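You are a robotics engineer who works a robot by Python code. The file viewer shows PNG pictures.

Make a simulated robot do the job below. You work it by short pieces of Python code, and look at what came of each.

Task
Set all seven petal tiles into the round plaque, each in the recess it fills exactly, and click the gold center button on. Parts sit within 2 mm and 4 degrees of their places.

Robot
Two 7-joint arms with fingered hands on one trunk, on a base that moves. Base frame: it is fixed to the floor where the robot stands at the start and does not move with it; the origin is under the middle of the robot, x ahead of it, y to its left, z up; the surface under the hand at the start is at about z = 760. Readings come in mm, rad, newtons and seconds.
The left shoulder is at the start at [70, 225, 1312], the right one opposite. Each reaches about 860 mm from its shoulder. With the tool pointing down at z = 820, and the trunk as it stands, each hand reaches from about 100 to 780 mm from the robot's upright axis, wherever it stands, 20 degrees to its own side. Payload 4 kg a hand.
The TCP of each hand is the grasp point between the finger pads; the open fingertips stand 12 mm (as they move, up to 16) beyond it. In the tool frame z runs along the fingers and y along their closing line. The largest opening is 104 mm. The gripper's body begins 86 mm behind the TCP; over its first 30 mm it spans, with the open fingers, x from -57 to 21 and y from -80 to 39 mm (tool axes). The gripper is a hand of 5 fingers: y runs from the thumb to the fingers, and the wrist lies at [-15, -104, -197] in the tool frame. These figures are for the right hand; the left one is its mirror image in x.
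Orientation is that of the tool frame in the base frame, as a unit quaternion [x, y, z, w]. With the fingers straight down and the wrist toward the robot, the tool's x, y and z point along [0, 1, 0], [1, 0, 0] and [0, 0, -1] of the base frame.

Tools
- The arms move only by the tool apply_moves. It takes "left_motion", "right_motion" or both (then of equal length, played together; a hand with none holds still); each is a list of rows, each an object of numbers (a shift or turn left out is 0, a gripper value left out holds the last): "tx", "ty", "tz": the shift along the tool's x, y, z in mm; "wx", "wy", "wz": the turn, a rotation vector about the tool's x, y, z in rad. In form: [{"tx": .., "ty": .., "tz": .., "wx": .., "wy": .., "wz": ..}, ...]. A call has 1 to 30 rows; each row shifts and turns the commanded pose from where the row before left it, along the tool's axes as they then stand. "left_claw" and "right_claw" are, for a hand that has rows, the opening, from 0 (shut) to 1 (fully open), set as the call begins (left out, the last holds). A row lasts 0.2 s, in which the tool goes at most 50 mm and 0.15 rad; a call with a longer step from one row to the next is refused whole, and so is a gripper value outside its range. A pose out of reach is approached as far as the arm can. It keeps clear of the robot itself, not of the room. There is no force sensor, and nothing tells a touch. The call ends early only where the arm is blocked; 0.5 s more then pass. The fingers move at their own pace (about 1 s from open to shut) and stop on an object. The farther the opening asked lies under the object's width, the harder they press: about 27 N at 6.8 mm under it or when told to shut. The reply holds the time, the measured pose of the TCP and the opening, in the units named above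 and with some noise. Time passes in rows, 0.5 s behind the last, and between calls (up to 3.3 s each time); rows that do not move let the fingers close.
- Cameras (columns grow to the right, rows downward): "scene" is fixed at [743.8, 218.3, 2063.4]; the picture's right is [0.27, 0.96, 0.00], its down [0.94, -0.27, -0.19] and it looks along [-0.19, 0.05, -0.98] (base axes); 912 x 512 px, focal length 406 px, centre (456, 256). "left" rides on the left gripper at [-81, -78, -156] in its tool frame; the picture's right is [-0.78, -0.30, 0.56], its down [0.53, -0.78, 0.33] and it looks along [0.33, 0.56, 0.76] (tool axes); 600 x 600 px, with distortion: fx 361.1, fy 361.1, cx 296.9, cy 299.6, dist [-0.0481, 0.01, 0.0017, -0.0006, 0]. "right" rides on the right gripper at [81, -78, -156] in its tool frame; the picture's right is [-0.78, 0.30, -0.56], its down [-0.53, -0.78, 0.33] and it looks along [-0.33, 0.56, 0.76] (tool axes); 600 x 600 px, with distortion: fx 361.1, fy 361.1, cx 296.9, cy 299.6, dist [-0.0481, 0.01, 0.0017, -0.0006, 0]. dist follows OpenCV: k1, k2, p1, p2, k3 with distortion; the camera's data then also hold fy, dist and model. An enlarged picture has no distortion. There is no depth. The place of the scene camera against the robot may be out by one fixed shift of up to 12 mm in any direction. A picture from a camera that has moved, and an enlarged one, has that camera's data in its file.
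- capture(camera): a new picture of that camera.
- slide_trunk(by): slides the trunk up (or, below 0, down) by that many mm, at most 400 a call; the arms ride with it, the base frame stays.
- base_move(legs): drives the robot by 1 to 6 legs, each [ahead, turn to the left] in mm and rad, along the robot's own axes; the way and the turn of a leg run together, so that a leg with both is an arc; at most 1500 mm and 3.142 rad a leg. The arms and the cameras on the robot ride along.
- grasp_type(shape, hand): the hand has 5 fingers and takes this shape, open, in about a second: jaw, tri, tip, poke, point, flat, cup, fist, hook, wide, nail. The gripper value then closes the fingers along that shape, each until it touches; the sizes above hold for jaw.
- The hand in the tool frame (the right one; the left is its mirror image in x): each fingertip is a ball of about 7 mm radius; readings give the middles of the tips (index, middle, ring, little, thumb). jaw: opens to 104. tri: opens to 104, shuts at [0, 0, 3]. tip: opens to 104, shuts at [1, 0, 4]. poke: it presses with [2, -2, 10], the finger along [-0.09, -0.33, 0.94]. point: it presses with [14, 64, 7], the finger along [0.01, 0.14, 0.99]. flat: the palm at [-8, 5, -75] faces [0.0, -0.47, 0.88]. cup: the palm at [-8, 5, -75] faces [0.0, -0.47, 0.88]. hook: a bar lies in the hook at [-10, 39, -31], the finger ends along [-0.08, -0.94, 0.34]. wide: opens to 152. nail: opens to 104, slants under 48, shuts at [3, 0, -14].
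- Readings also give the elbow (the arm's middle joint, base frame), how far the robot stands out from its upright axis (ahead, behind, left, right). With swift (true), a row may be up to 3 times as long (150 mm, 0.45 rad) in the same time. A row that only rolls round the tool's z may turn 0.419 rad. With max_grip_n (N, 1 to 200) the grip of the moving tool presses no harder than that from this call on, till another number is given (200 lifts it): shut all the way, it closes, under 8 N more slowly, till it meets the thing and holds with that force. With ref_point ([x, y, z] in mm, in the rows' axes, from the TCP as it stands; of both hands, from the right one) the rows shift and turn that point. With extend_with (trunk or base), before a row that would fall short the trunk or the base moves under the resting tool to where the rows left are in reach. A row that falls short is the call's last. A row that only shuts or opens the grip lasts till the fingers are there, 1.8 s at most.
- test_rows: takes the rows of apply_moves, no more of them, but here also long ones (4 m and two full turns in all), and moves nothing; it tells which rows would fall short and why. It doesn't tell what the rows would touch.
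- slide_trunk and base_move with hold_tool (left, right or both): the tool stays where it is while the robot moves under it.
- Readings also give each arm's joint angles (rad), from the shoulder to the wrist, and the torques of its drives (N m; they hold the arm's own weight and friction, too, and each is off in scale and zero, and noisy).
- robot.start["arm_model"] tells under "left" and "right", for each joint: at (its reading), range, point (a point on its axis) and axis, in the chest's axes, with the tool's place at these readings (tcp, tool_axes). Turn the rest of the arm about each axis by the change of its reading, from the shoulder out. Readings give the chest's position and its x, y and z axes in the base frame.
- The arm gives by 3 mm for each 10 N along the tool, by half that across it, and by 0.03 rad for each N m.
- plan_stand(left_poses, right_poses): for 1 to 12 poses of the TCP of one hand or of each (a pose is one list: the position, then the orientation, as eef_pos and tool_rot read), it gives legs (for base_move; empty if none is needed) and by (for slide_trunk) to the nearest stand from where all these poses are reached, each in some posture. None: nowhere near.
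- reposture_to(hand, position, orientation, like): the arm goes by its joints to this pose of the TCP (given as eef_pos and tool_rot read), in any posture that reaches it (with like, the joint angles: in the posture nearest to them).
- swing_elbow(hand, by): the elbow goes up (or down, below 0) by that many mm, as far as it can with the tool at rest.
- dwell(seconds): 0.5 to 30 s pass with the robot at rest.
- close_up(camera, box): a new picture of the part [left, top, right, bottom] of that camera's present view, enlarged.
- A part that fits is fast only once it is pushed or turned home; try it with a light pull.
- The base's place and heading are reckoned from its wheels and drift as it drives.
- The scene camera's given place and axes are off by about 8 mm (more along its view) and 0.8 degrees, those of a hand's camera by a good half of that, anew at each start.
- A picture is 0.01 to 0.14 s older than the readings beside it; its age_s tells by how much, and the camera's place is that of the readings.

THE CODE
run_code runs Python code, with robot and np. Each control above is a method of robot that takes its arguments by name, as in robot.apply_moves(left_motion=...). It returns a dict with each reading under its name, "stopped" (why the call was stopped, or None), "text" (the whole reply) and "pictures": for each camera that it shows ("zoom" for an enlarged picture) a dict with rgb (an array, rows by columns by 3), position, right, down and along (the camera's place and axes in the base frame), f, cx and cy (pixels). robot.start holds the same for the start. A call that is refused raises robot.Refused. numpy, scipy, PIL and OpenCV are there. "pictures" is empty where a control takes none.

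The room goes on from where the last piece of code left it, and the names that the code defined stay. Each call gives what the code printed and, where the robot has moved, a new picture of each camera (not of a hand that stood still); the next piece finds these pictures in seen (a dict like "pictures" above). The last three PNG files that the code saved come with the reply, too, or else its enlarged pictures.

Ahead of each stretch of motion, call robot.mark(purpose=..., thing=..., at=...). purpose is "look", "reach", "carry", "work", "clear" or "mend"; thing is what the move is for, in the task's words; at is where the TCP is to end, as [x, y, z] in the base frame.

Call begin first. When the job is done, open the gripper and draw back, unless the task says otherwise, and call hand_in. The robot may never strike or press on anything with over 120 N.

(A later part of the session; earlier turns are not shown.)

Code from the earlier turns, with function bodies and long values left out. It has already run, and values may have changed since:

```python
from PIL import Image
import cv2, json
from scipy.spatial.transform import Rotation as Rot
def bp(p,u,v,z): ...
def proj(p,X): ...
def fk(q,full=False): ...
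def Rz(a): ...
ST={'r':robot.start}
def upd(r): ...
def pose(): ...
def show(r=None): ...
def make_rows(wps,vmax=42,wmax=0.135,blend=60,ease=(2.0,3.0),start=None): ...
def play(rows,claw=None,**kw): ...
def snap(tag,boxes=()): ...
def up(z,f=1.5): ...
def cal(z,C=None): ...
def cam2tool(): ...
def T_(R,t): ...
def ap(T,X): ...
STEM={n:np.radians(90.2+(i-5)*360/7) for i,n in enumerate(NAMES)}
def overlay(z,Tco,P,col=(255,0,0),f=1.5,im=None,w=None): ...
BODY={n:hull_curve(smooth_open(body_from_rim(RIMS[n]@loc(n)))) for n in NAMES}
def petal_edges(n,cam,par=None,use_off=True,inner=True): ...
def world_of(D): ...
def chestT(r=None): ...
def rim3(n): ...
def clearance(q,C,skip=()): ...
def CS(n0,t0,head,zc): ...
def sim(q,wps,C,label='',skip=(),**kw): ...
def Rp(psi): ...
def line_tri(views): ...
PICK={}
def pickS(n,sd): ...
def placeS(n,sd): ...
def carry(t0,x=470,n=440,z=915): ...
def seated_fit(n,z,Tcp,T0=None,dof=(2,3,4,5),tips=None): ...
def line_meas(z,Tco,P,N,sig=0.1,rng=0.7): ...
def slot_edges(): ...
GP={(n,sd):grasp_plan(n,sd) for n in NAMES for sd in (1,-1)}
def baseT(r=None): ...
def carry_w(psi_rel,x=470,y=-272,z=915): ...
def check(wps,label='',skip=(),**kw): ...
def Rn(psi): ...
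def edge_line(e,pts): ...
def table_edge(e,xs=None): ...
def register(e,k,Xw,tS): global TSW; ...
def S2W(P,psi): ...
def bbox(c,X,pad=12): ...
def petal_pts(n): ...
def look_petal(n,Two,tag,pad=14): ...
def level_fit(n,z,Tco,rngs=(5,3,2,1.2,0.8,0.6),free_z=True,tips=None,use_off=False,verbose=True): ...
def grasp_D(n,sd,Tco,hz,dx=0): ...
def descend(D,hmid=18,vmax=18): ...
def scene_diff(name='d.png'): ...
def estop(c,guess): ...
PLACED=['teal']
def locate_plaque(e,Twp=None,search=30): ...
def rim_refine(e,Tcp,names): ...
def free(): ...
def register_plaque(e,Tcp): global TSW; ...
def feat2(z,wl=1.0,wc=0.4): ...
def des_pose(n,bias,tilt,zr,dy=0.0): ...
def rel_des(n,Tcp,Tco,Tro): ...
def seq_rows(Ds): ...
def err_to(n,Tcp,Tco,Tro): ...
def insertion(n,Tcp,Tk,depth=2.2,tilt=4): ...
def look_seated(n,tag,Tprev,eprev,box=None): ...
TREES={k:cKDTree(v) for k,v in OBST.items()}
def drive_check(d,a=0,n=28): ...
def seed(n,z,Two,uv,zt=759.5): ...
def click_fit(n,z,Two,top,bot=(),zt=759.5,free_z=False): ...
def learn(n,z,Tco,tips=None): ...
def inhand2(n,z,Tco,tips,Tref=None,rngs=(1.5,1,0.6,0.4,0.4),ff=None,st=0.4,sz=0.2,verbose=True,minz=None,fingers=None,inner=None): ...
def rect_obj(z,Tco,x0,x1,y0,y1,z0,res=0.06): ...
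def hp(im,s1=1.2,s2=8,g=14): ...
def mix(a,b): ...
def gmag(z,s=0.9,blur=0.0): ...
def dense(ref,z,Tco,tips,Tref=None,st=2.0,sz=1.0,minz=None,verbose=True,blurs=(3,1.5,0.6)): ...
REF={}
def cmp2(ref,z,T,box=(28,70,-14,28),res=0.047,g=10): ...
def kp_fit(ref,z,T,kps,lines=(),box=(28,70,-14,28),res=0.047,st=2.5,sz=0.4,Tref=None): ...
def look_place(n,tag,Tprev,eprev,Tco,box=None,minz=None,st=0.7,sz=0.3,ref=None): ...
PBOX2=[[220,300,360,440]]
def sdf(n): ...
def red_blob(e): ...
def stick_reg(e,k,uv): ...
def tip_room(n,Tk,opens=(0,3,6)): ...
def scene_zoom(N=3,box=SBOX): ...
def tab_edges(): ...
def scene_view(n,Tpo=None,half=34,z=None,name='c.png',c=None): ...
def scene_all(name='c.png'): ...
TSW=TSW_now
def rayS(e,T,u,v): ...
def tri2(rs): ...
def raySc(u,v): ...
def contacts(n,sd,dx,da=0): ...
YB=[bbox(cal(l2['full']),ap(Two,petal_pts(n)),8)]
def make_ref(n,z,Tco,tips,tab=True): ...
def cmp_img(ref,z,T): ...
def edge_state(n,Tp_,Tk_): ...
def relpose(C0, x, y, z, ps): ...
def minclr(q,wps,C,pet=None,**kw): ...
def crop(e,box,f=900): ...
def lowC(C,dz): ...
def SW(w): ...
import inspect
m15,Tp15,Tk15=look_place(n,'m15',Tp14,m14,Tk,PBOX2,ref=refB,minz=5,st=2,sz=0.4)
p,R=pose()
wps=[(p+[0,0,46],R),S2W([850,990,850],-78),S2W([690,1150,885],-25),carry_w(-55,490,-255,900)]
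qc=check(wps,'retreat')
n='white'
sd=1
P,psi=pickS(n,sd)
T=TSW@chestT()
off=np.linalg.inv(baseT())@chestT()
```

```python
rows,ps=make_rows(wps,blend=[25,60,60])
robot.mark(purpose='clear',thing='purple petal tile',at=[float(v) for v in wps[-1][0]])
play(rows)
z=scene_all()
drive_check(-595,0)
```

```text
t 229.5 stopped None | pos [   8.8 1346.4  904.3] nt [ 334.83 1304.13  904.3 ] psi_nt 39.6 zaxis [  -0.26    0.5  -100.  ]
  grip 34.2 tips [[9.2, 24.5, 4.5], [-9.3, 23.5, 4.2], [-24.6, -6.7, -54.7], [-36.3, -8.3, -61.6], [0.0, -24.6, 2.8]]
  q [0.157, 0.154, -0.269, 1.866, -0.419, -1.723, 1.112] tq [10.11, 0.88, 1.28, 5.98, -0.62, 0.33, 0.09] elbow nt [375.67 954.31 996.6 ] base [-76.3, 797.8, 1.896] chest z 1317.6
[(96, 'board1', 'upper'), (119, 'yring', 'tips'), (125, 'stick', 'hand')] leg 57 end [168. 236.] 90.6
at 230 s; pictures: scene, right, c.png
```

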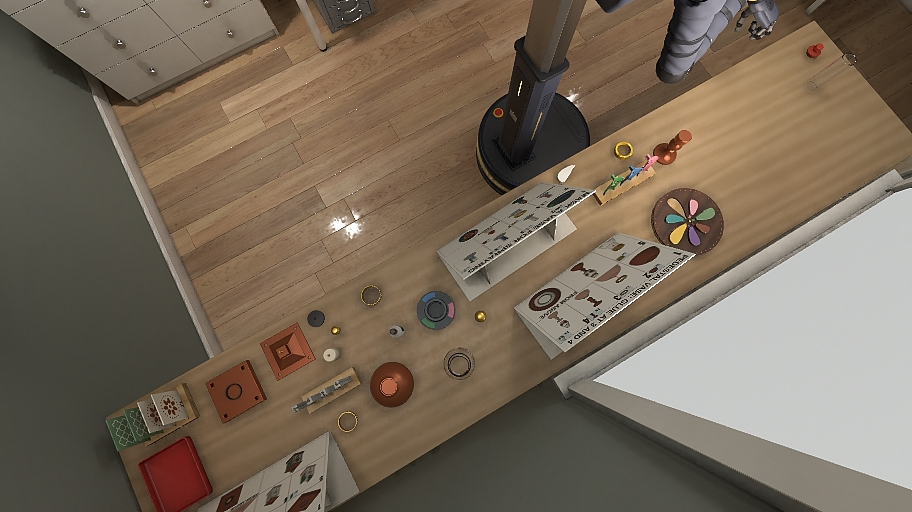

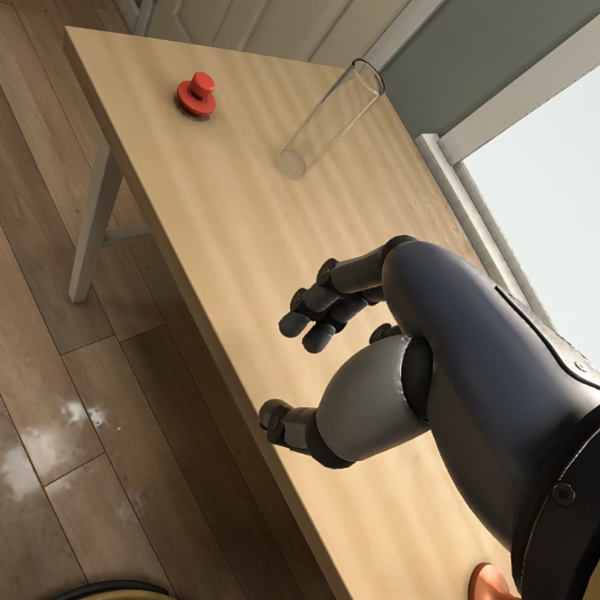

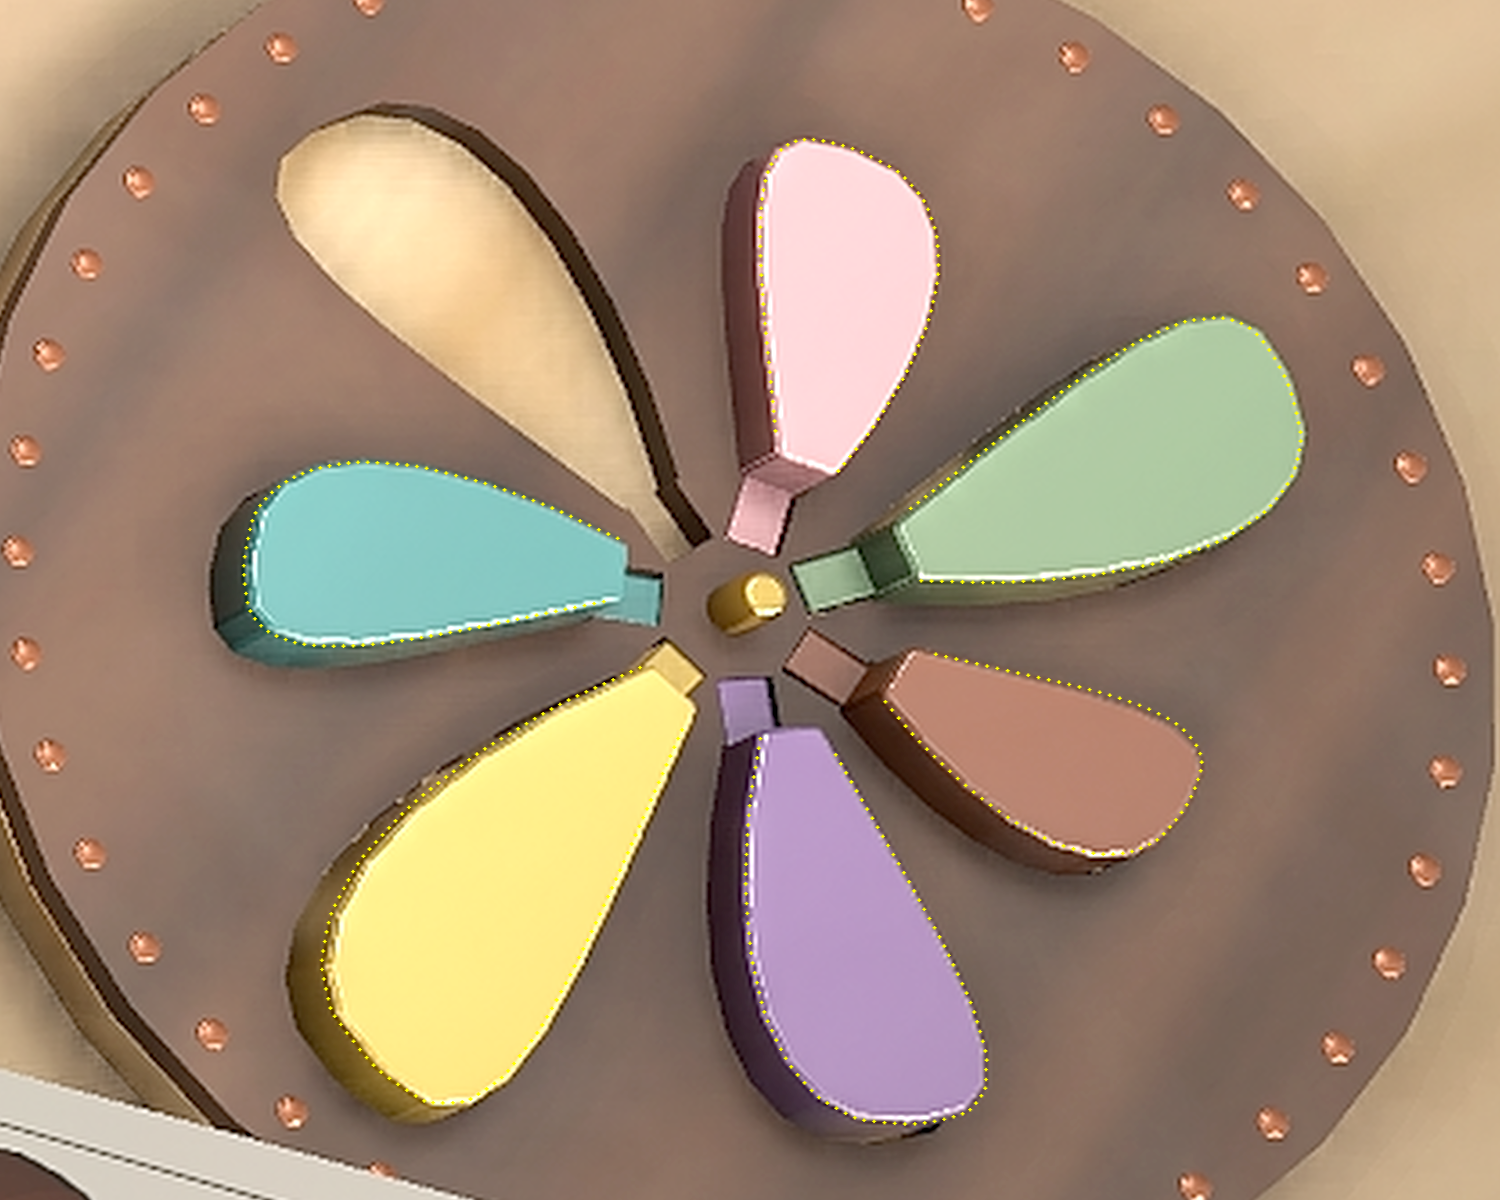

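```python
n='white';sd=1
P,psi=pickS(n,sd)
robot.mark(purpose='reach',thing='white petal tile',at=[float(v) for v in S2W(P,psi)[0]])
r=upd(robot.base_move(legs=[[-595,0]]));show(r)
e=snap('w0');k=table_edge(e)
T=TSW@baseT();print(T[:2,3],np.degrees(np.arctan2(T[1,0],T[0,0])))
c=cal(e['full']);Ti=np.linalg.inv(TSW)
print('stick',proj(c,ap(Ti,[602,962,760])),'board corner',proj(c,ap(Ti,[480,530,760])),'white',proj(c,ap(Ti,[491,612,770])))
Image.fromarray(cv2.resize(e['full']['rgb'],None,fx=2,fy=2,interpolation=cv2.INTER_CUBIC)).save('a.png')
```

```text
t 233.0 stopped None | pos [193.8 796.4 902.2] nt [381.03 725.69 902.2 ] psi_nt 39.9 zaxis [  -0.38    0.12 -100.  ]
  grip 34.2 tips [[9.2, 24.5, 4.5], [-9.3, 23.5, 4.2], [-24.6, -6.7, -54.7], [-36.3, -8.3, -61.6], [0.0, -24.6, 2.8]]
  q [0.157, 0.154, -0.267, 1.866, -0.419, -1.723, 1.114] tq [10.16, 0.3, 1.0, 5.63, -0.71, 0.07, 0.05] elbow nt [423.9 373.3 999.4] base [113.3, 242.5, 1.908] chest z 1316.7
edge slope deg -0.88 dist -289.0 inliers 37 / 37
[170.   244.68] 91.33060410951813
stick [[254.87 165.24]] board corner [[361.87 580.5 ]] white [[336.03 494.01]]
at 233 s; pictures: scene, right, left, a.png
```

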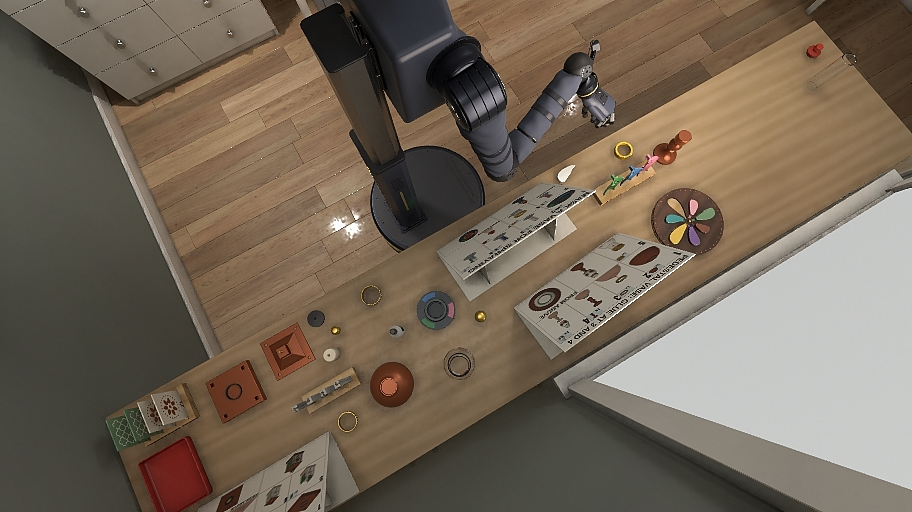

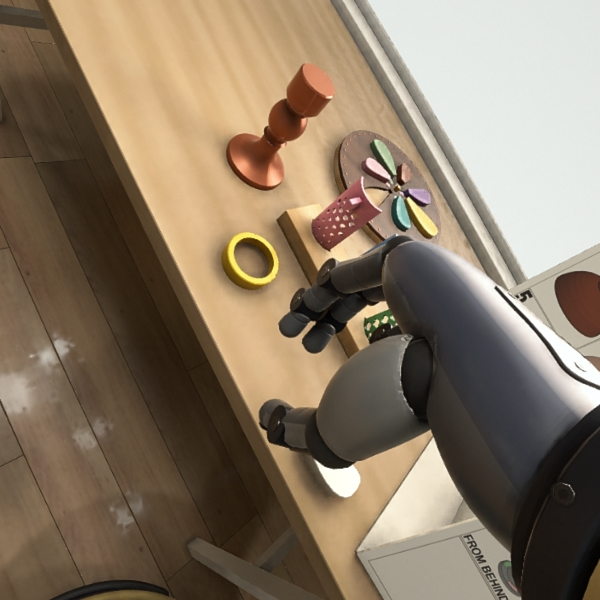

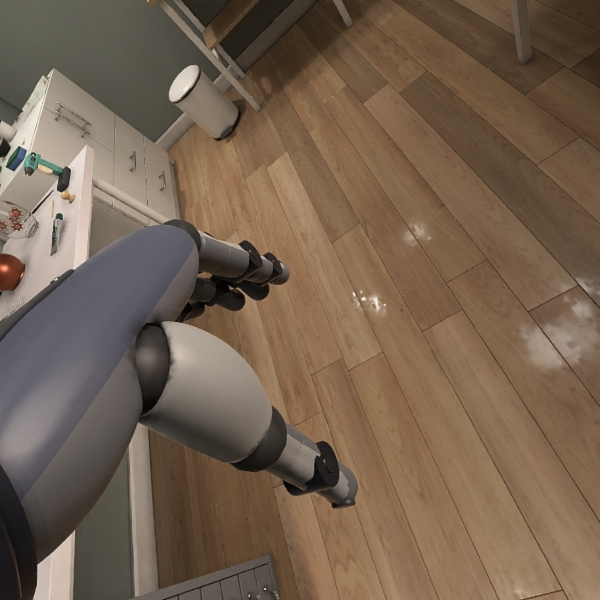

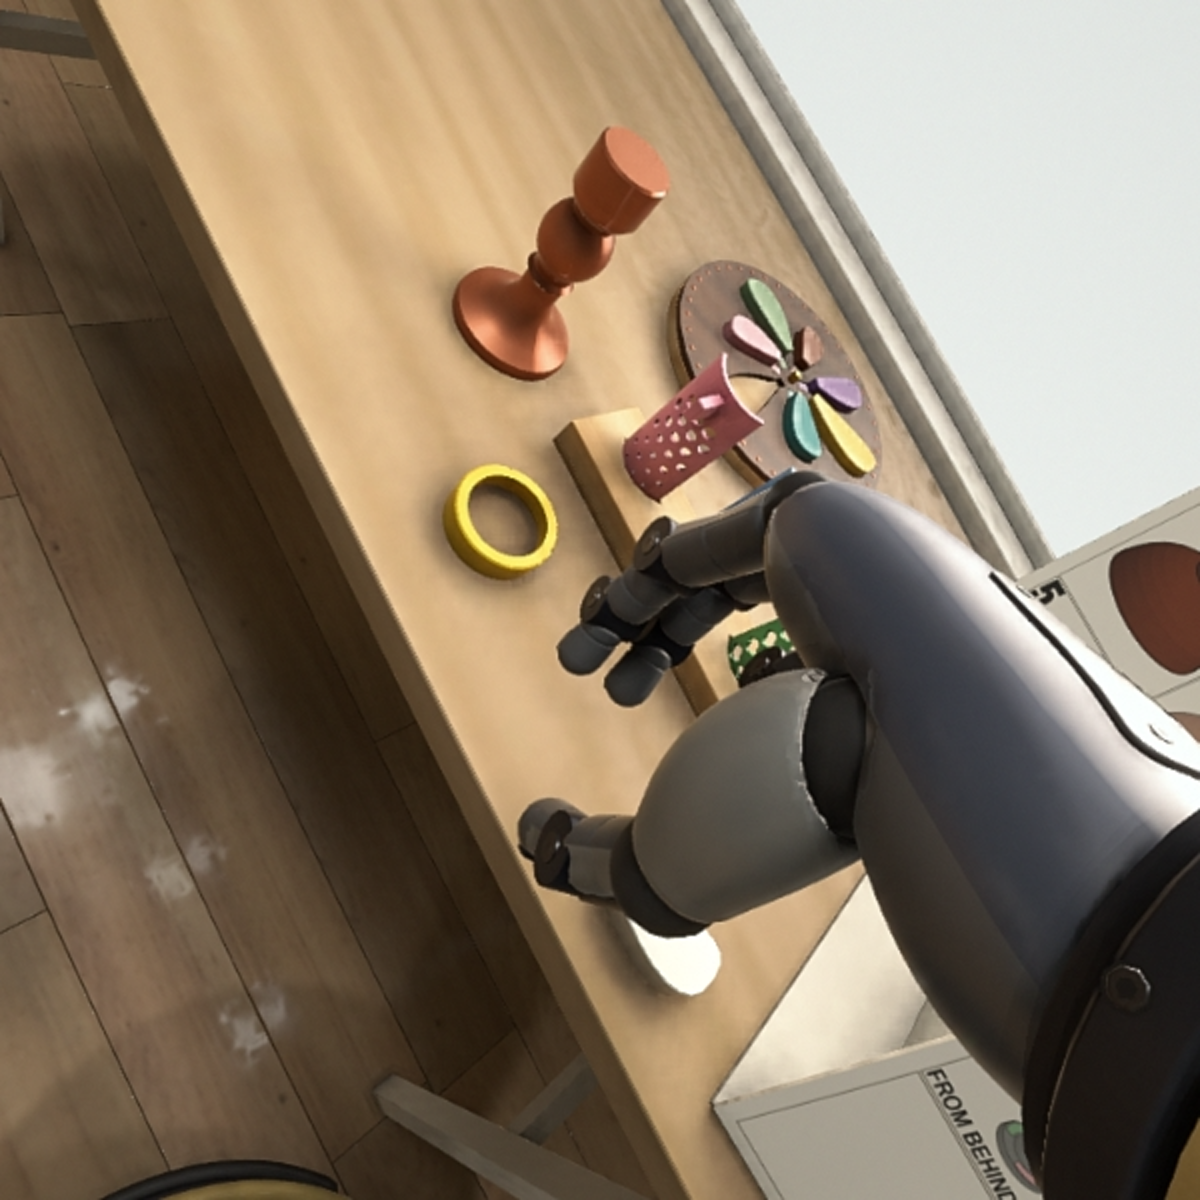

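```python
stick_reg(e,k,[(226.5,153),(229,165),(237,177),(250,186),(264,190),(277,187),(233,140),(243,133.5)])
c=cal(e['full'])
print('board corner',ap(TSW,np.ravel(bp(c,357,552,762))))
print('board base far',ap(TSW,np.ravel(bp(c,432,437,762))))
print('white end top',ap(TSW,np.ravel(bp(c,349,497,775))), ap(PICK['white'],[BODY['white'][:,0].max(),BODY['white'][np.argmax(BODY['white'][:,0]),1],0]))
Pb=TREES['board1'].data;m=Pb[:,1]>Pb[:,1].max()-3
print(Pb[m].min(0),Pb[m].max(0))
for zz in (765,800,850,900,950,1000):
    mm=np.abs(Pb[:,2]-zz)<6;X=Pb[mm];i=X[:,1].argmax();print(zz,X[i].round(),X[X[:,1]>X[:,1].max()-20][:,0].min().round())
z=robot.close_up(camera='scene',box=[530,140,640,230])['pictures']['zoom']
Image.fromarray(z['rgb']).save('c.png')
Ti=np.linalg.inv(TSW)
im=cv2.resize(e['full']['rgb'],None,fx=2,fy=2,interpolation=cv2.INTER_CUBIC)
X=Pb[Pb[:,1]>480]
for a in proj(c,ap(Ti,X)): 
    if np.all(np.abs(a)<2000): cv2.circle(im,(int(2*a[0]),int(2*a[1])),1,(255,0,0),-1)
Image.fromarray(im).save('a.png')
```

```text
[ 302.7  1060.03   39.06] [-1.1  0.5  1.6  0.4 -0.6 -0.9 -2.7  2.4 -0.5]
base in S [162. 246.] 90.88
stick [[600.32 962.   760.  ]]
board corner [[482.32 552.42 762.  ]]
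board base far [[651.7  566.41 762.  ]]
white end top [[493.83 602.62 775.  ]] [[499.69 589.16 760.  ]]
[555.37 539.11 907.19] [ 630.  542. 1042.]
765 [475. 536. 762.] 475.0
800 [498. 537. 803.] 498.0
850 [527. 538. 855.] 521.0
900 [550. 539. 897.] 550.0
950 [578. 540. 949.] 578.0
1000 [ 607.  541. 1001.] 607.0
at 233 s; pictures: c.png, a.png
```

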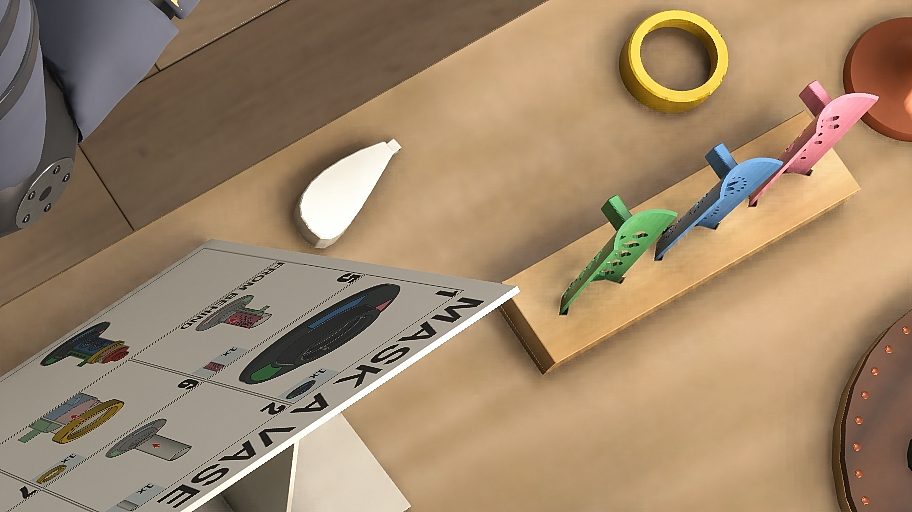

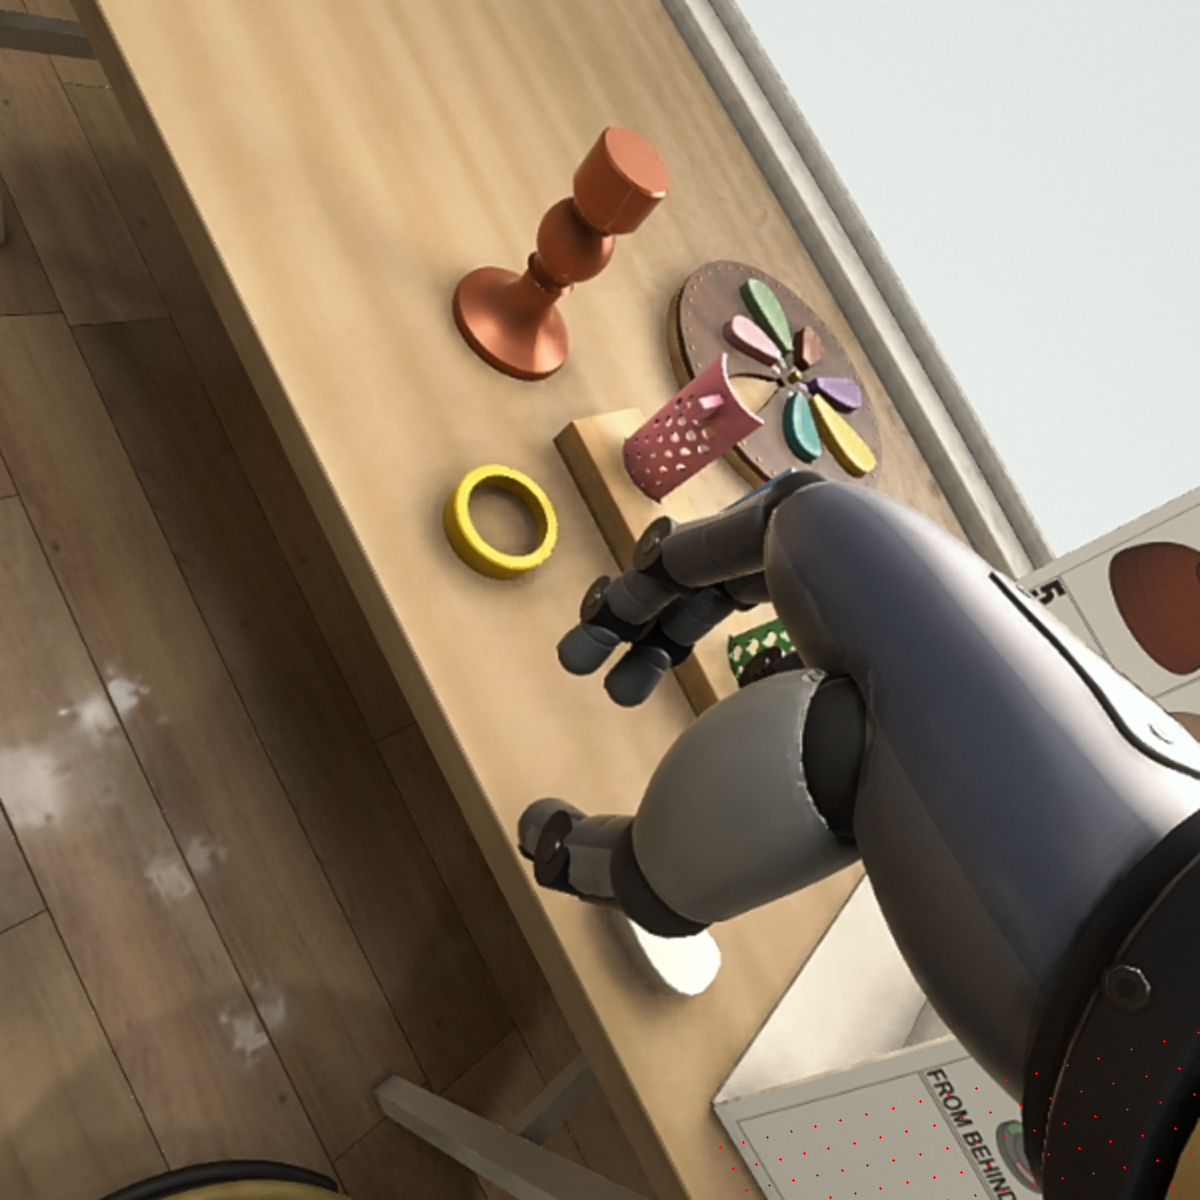

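```python
register(e,k,np.ravel(bp(c,357,552,762)),538)
P,psi=pickS(n,sd)
wps=[S2W(P+[0,0,45],psi)]
check(wps,'hover');check(wps+[S2W(P+[0,0,1],psi)],'grasp')
print(GP['white',1][:3])
rows,ps=make_rows(wps);print(robot.test_rows(right_motion=rows)['text'][:400])
```

```text
base in S [162. 232.] 90.88
hover          rows  7 q [-0.26  0.25 -0.12  1.97 -0.42 -1.52  1.32] err 0.0 marg j6 0.29 elbow [ 467.  249. 1002.] [(32, 'board1', 'hand'), (76, 'stencils', 'hand'), (137, 'yring', 'tips')]
grasp          rows  8 q [-0.25  0.24 -0.14  1.83 -0.44 -1.4   1.39] err 0.0 marg j6 0.29 elbow [ 462.  249. 1001.] [(22, 'board1', 'hand'), (76, 'stencils', 'hand'), (137, 'yring', 'tips')]
(array([67.75,  3.4 ]), np.float64(1.8500490071139892), np.float64(31.820422425418958))
every row is in reach
right fingertips at the last pose, as now bent (base frame): [[317.0, 730.0, 815.0], [329.0, 717.0, 815.0], [318.0, 683.0, 874.0], [326.0, 674.0, 881.0], [288.0, 689.0, 816.0]]
at 233 s; pictures: scene
```

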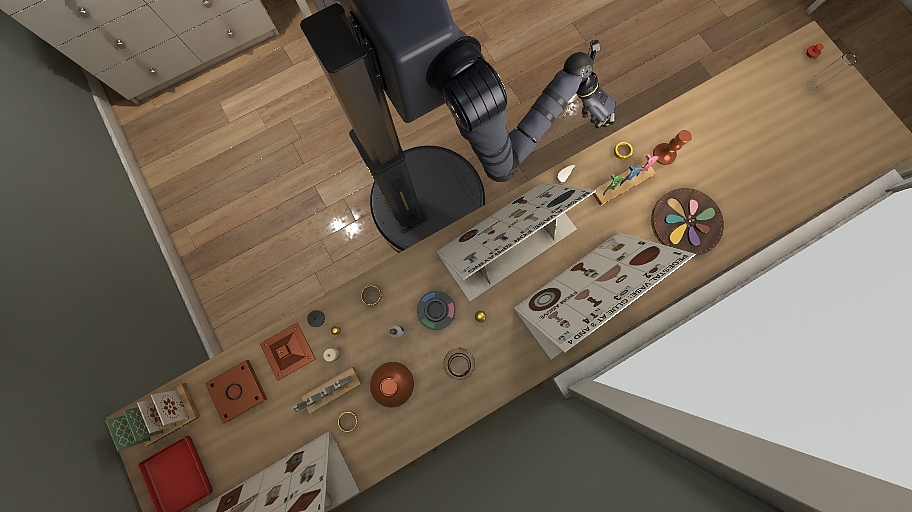

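```python
robot.mark(purpose='reach',thing='white petal tile',at=[float(v) for v in S2W(P,psi)[0]])
play(rows,claw=43/104)
Two=np.linalg.inv(TSW)@PICK[n];Two[2,3]=759.5
w1,Tco=look_petal(n,Two,'w1',22);z=w1['z'][0];tips=ST['r']['right_fingertips']
Tc0=Tco.copy()
Tco=level_fit(n,z,Tco,tips=tips)
P_,N_,kind,idx=petal_edges(n,np.linalg.inv(Tco)[:3,3],inner=False)
Image.fromarray(np.hstack([overlay(z,Tco,P_,im=overlay(z,Tc0,P_,(0,0,255))),up(z)])).save('a.png')
```

```text
t 234.7 stopped None | pos [305.4 708.6 818.7] nt [468.02 613.46 818.7 ] psi_nt 30.7 zaxis [  -0.29    0.34 -100.  ]
  grip 40.9 tips [[9.1, 29.2, 3.8], [-9.4, 27.9, 4.1], [-24.6, -6.7, -54.7], [-36.3, -8.3, -61.6], [-0.6, -29.2, 2.1]]
  q [-0.255, 0.276, -0.136, 1.972, -0.401, -1.52, 1.34] tq [3.84, 3.12, 1.05, 6.44, -0.7, 0.03, 0.01] elbow nt [ 477.16  248.98 1001.9 ] base [113.2, 242.6, 1.908] chest z 1317.1
white world [298.25 719.81 760.89] yaw -62.56 med 0.066 p90 0.12 n 365
at 235 s; pictures: scene, right, a.png
```

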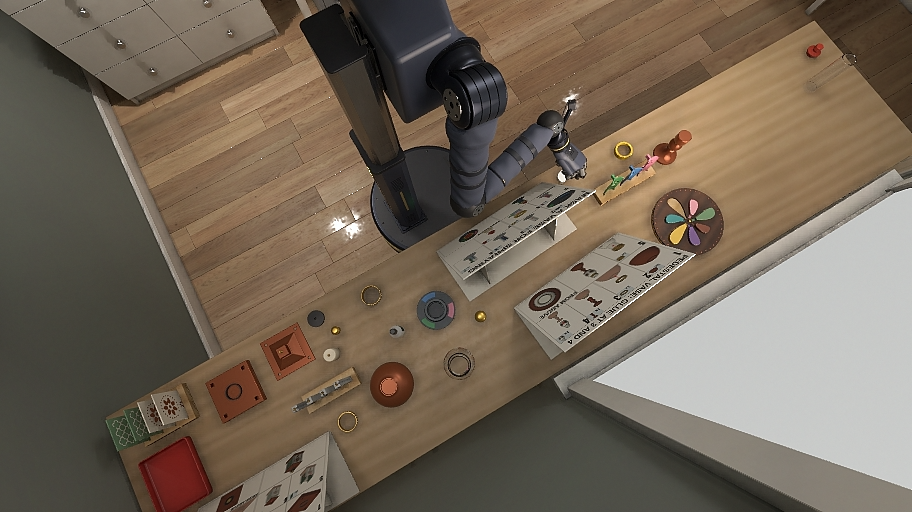

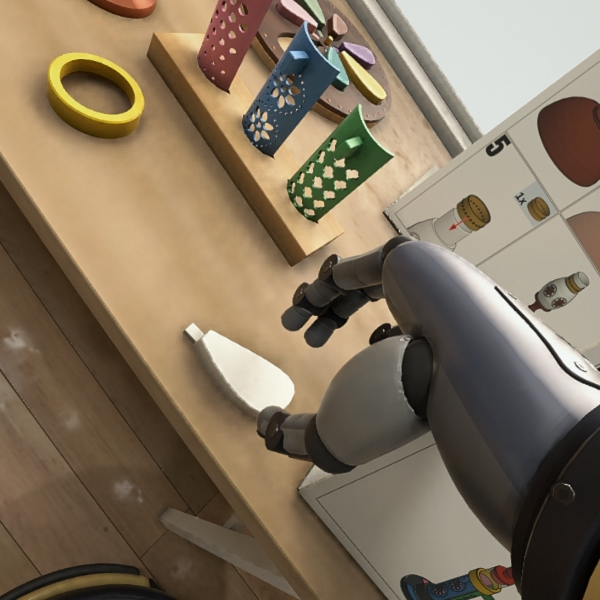

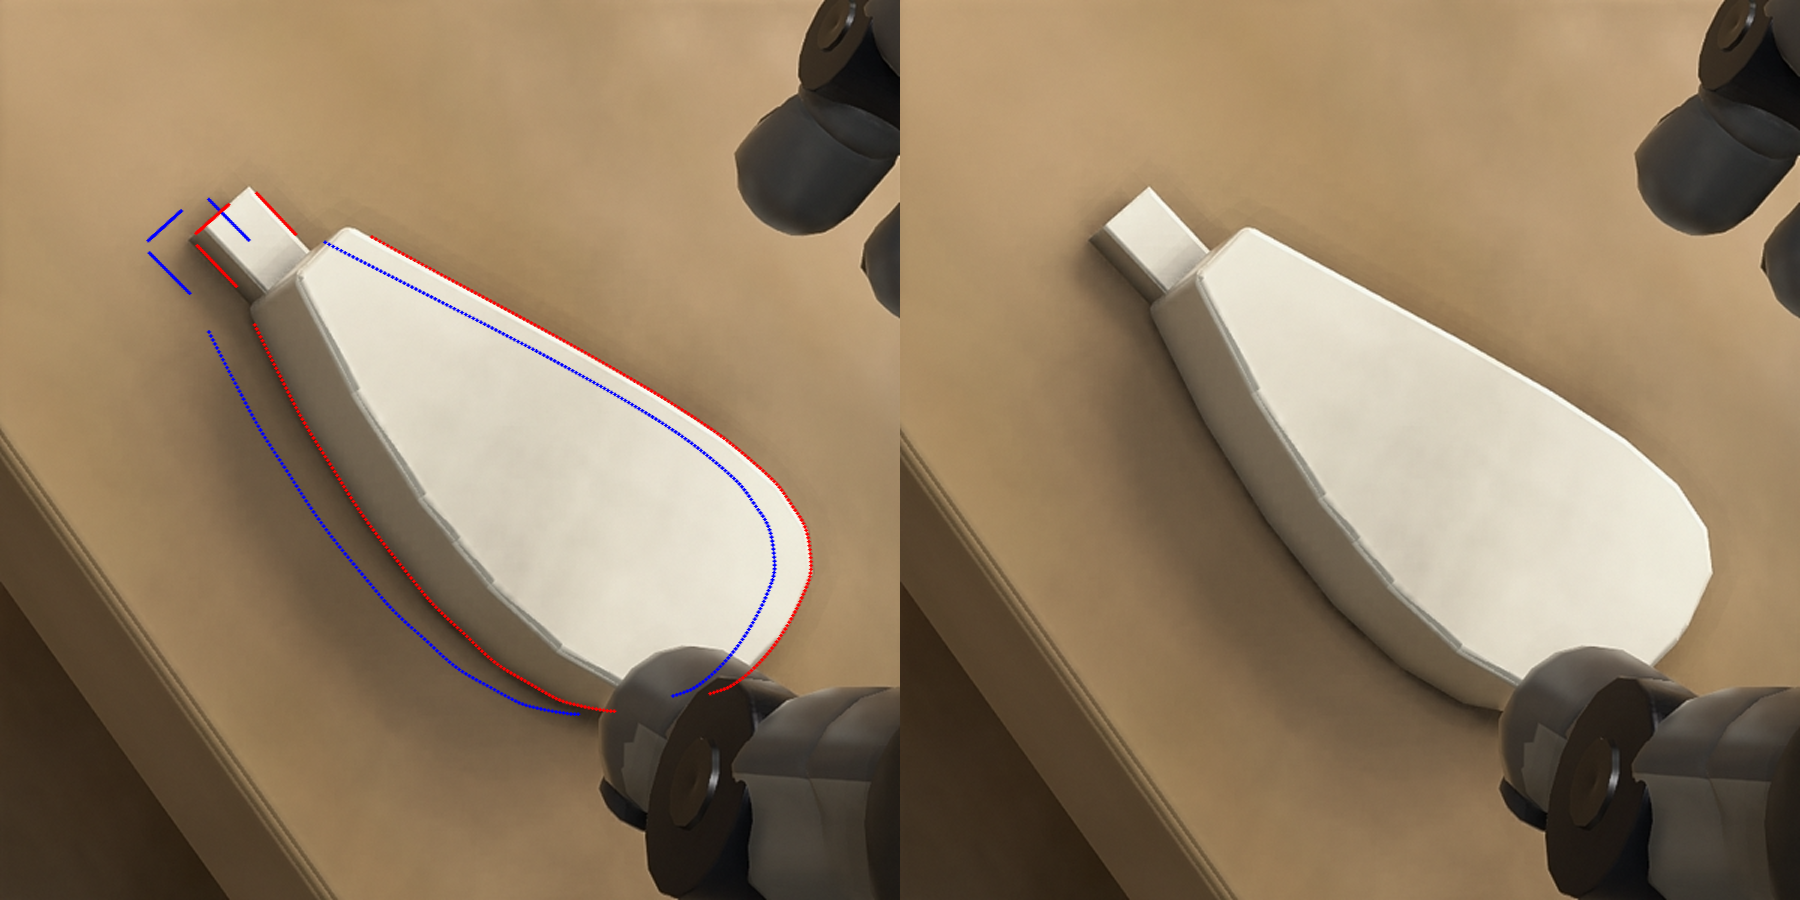

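```python
Ttc=T_(*cam2tool())
for dx in (0,2.5,5):
    D=grasp_D(n,sd,Tco,15.0,dx)
    Tk=np.linalg.inv(Ttc)@np.linalg.inv(D)@Ttc@Tco
    print('dx',dx,'D',D[:3,3].round(1),np.degrees(Rot.from_matrix(D[:3,:3]).as_rotvec()).round(1))
    tip_room(n,Tk,opens=(-5,0,2))
    try: print(contacts(n,sd,dx))
    except Exception as ex: print(ex)
B=BODY[n];
# centroid
x,y=B[:,0],B[:,1];cr=x*np.roll(y,-1)-np.roll(x,-1)*y;print('centroid',((x+np.roll(x,-1))*cr).sum()/3/cr.sum(),((y+np.roll(y,-1))*cr).sum()/3/cr.sum(),'L',x.max())
for m in BODY:
    B=BODY[m];x,y=B[:,0],B[:,1];cr=x*np.roll(y,-1)-np.roll(x,-1)*y;print(m,round(((x+np.roll(x,-1))*cr).sum()/3/cr.sum(),1),x.max().round(1),GP[m,1][0])
```

```text
dx 0 D [-4.4  1.4 44.6] [-0.1 -0.1  1.4]
open + -5 [('index', np.float64(4.1), 'teal'), ('middle', np.float64(15.9), 'teal'), ('thumb', np.float64(20.0), 'pink')]
open + 0 [('index', np.float64(1.8), 'teal'), ('middle', np.float64(13.3), 'teal'), ('thumb', np.float64(19.2), 'pink')]
open + 2 [('index', np.float64(1.2), 'teal'), ('middle', np.float64(12.3), 'teal'), ('thumb', np.float64(19.1), 'pink')]
white 0 0 tips y / normal deg [(np.float64(23.0), 2), (np.float64(22.9), -5), (np.float64(-22.9), 2)] com 7.2 1.9
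None
dx 2.5 D [-1.9  1.5 44.6] [-0.1 -0.1  1.4]
open + -5 [('index', np.float64(3.0), 'teal'), ('middle', np.float64(14.1), 'teal'), ('thumb', np.float64(17.7), 'pink')]
open + 0 [('index', np.float64(1.1), 'teal'), ('middle', np.float64(11.4), 'teal'), ('thumb', np.float64(16.9), 'pink')]
open + 2 [('index', np.float64(-0.1), 'teal'), ('middle', np.float64(10.4), 'teal'), ('thumb', np.float64(16.8), 'pink')]
white 2.5 0 tips y / normal deg [(np.float64(22.9), 3), (np.float64(23.1), -3), (np.float64(-22.8), 7)] com 4.7 1.9
None
dx 5 D [ 0.6  1.6 44.6] [-0.1 -0.1  1.4]
open + -5 [('index', np.float64(2.2), 'teal'), ('middle', np.float64(12.3), 'teal'), ('thumb', np.float64(15.5), 'pink')]
open + 0 [('index', np.float64(0.1), 'teal'), ('middle', np.float64(9.6), 'teal'), ('thumb', np.float64(14.7), 'pink')]
open + 2 [('index', np.float64(-1.6), 'teal'), ('middle', np.float64(8.6), 'teal'), ('thumb', np.float64(14.4), 'pink')]
white 5 0 tips y / normal deg [(np.float64(22.8), 3), (np.float64(23.1), -1), (np.float64(-22.3), 12)] com 2.2 1.9
None
centroid 60.28444504458925 3.20136682014295 L 91.48455842100358
white 60.3 91.5 [67.75  3.4 ]
teal 51.5 76.5 [57.5   2.72]
yellow 63.1 96.3 [71.51  3.72]
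purple 54.6 81.4 [61.06  3.1 ]
brown 46.1 66.5 [50.13  2.21]
green 57.6 86.5 [63.71  3.09]
pink 48.9 71.6 [55.44  2.86]
at 235 s; pictures: none, as the robot has not moved
```

```python
D=grasp_D(n,sd,Tco,15.0,2.0)
pg,Rg=world_of(D);print(pg)
robot.mark(purpose='reach',thing='white petal tile',at=[float(v) for v in pg])
Tpred=np.linalg.inv(Ttc)@np.linalg.inv(D)@Ttc@Tco
play(descend(D))
w2=snap('w2',YB);z=w2['z'][0];tips=ST['r']['right_fingertips']
Tc2=level_fit(n,z,Tpred,rngs=(2.5,2,1.2,0.8,0.6),tips=tips)
print('in tool',ap(Ttc@Tc2,[*GP[n,sd][0],0]), (Ttc@Tc2)[:3,2])
P_,N_,kind,idx=petal_edges(n,np.linalg.inv(Tc2)[:3,3],inner=False)
Image.fromarray(np.hstack([overlay(z,Tc2,P_),up(z)])).save('a.png')
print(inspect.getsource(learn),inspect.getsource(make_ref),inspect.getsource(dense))
```

```text
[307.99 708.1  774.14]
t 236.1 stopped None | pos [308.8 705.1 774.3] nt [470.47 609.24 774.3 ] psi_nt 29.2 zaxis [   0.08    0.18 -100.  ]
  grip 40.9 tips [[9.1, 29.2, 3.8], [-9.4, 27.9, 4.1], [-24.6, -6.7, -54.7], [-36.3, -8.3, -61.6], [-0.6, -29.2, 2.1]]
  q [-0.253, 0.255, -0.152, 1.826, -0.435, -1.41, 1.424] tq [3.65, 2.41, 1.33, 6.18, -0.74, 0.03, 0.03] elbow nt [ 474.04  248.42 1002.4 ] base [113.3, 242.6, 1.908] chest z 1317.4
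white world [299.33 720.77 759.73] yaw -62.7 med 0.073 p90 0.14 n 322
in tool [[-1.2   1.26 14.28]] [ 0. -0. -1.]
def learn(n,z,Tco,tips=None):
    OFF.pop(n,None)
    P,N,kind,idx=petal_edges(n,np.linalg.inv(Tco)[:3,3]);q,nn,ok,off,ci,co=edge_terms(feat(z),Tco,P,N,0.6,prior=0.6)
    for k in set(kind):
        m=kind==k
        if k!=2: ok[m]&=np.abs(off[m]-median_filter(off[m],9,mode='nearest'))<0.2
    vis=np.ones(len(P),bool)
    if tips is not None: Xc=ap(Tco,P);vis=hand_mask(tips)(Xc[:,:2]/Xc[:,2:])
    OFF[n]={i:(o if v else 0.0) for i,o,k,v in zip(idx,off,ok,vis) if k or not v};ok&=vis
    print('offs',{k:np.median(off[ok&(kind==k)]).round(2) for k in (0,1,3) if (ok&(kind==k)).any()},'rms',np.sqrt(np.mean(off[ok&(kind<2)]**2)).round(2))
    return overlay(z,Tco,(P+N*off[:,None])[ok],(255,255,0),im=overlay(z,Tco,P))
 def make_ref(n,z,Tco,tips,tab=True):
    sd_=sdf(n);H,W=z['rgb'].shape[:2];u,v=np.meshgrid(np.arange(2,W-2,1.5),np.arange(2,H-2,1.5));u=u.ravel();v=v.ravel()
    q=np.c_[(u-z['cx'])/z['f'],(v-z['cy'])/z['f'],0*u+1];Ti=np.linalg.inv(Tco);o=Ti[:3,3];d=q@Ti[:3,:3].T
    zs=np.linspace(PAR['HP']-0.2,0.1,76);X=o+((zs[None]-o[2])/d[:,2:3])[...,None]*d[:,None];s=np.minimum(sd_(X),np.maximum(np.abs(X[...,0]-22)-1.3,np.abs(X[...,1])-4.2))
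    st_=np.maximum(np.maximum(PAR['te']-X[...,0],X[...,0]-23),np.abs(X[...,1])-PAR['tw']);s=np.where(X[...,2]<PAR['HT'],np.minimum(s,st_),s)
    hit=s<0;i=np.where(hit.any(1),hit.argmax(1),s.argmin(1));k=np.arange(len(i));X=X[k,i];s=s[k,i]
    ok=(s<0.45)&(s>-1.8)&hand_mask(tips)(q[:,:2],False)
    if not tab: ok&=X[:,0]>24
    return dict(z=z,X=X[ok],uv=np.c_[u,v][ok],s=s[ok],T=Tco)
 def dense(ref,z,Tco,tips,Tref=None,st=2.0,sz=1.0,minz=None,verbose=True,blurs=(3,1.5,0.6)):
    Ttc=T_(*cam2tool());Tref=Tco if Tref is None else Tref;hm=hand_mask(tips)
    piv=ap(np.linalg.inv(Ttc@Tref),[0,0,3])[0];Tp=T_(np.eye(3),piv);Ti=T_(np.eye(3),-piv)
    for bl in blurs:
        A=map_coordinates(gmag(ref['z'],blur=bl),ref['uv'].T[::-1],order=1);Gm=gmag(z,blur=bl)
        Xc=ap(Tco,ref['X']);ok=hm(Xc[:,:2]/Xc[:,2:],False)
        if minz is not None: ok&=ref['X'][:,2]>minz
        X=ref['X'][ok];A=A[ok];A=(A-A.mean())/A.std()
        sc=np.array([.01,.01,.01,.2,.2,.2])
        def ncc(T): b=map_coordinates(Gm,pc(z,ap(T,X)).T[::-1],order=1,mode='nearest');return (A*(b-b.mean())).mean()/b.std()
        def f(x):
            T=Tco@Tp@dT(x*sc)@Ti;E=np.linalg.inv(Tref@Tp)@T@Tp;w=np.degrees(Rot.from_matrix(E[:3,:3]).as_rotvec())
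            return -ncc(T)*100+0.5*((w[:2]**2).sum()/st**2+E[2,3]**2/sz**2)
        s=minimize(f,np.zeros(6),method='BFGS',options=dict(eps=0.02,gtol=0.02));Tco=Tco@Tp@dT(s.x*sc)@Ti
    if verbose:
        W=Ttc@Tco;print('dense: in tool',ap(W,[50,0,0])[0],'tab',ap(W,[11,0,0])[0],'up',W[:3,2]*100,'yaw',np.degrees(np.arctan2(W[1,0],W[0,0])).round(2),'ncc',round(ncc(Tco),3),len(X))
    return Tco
at 236 s; pictures: scene, right, a.png
```

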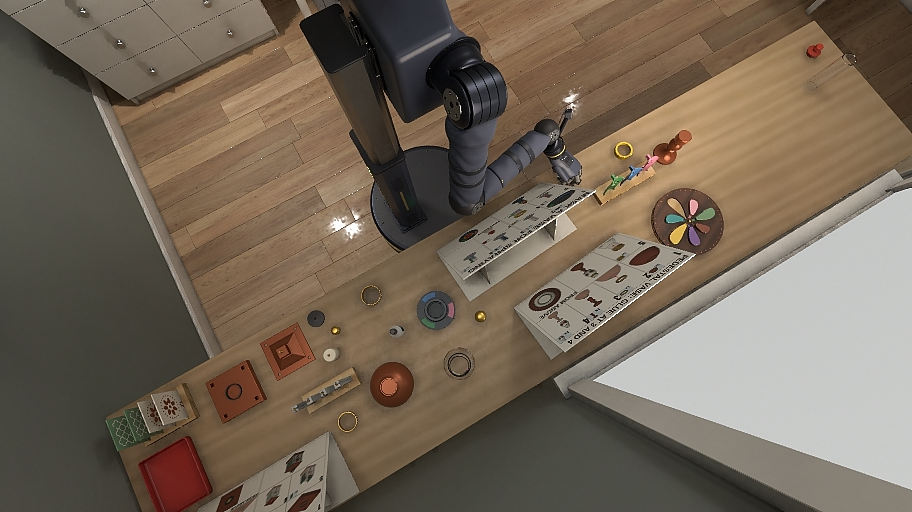

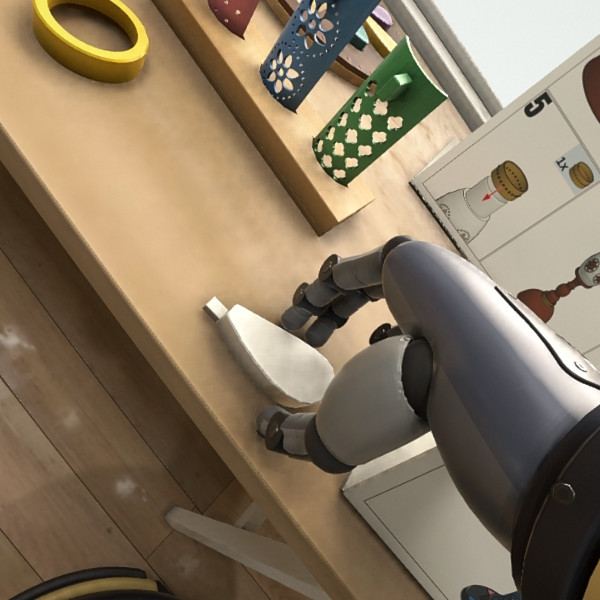

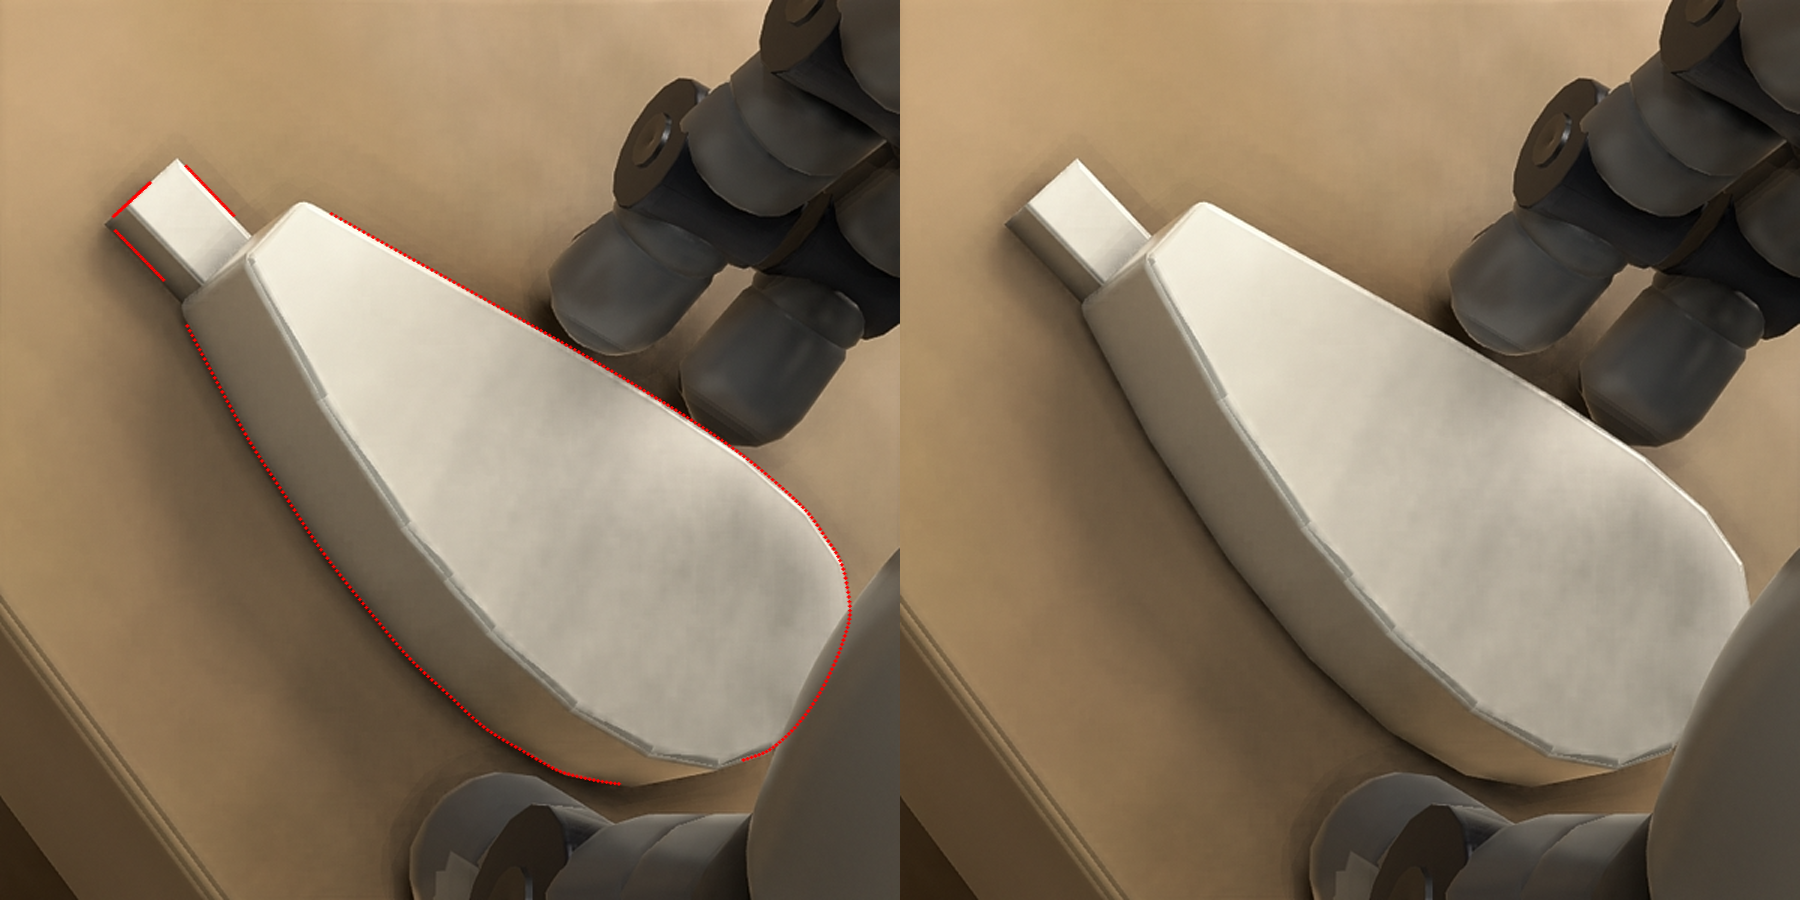

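```python
learn(n,z,Tc2,tips);REF[n]=make_ref(n,z,Tc2,tips,tab=True)
play([dict()],claw=0,max_grip_n=5)
w3=snap('w3',YB);z=w3['z'][0];tips=ST['r']['right_fingertips']
Tg=np.linalg.inv(Ttc)@T_(np.eye(3),[0,-1.2,0])@Ttc@Tc2
Tl=level_fit(n,z,Tg,rngs=(2.5,2,1.2,0.8,0.6),tips=tips)
Tk=dense(REF[n],z,Tl,tips,Tref=Tl,st=2,sz=0.3)
P_,N_,kind,idx=petal_edges(n,np.linalg.inv(Tk)[:3,3],inner=False)
Image.fromarray(np.hstack([overlay(z,Tk,P_),up(z)])).save('a.png')
tip_room(n,Tk)
```

```text
offs {0: np.float64(-0.09), 1: np.float64(-0.06), 3: np.float64(0.04)} rms 0.09
t 237.4 stopped None | pos [308.9 705.  774.3] nt [470.55 609.12 774.3 ] psi_nt 29.2 zaxis [   0.08    0.18 -100.  ]
  grip 28.4 tips [[8.7, 22.7, 4.3], [-9.2, 21.0, 4.7], [-25.4, -6.7, -59.7], [-36.2, -8.1, -65.9], [-0.6, -21.9, 2.8]]
  q [-0.253, 0.255, -0.152, 1.826, -0.435, -1.41, 1.422] tq [4.18, 2.67, 1.35, 6.49, -0.76, 0.0, 0.04] elbow nt [ 474.04  248.42 1002.4 ] base [113.3, 242.6, 1.908] chest z 1317.4
white world [299.38 720.65 759.21] yaw -63.78 med 0.058 p90 0.14 n 232
dense: in tool [16.71  2.86 14.9 ] tab [53.96 14.4  15.  ] up [   0.29   -0.03 -100.  ] yaw -162.8 ncc 0.961 15608
open + 0 [('index', np.float64(4.5), 'teal'), ('middle', np.float64(15.7), 'teal'), ('thumb', np.float64(19.5), 'pink')]
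open + 3 [('index', np.float64(2.8), 'teal'), ('middle', np.float64(13.9), 'teal'), ('thumb', np.float64(18.9), 'pink')]
open + 6 [('index', np.float64(1.4), 'teal'), ('middle', np.float64(12.2), 'teal'), ('thumb', np.float64(18.5), 'pink')]
at 237 s; pictures: scene, right, a.png
```

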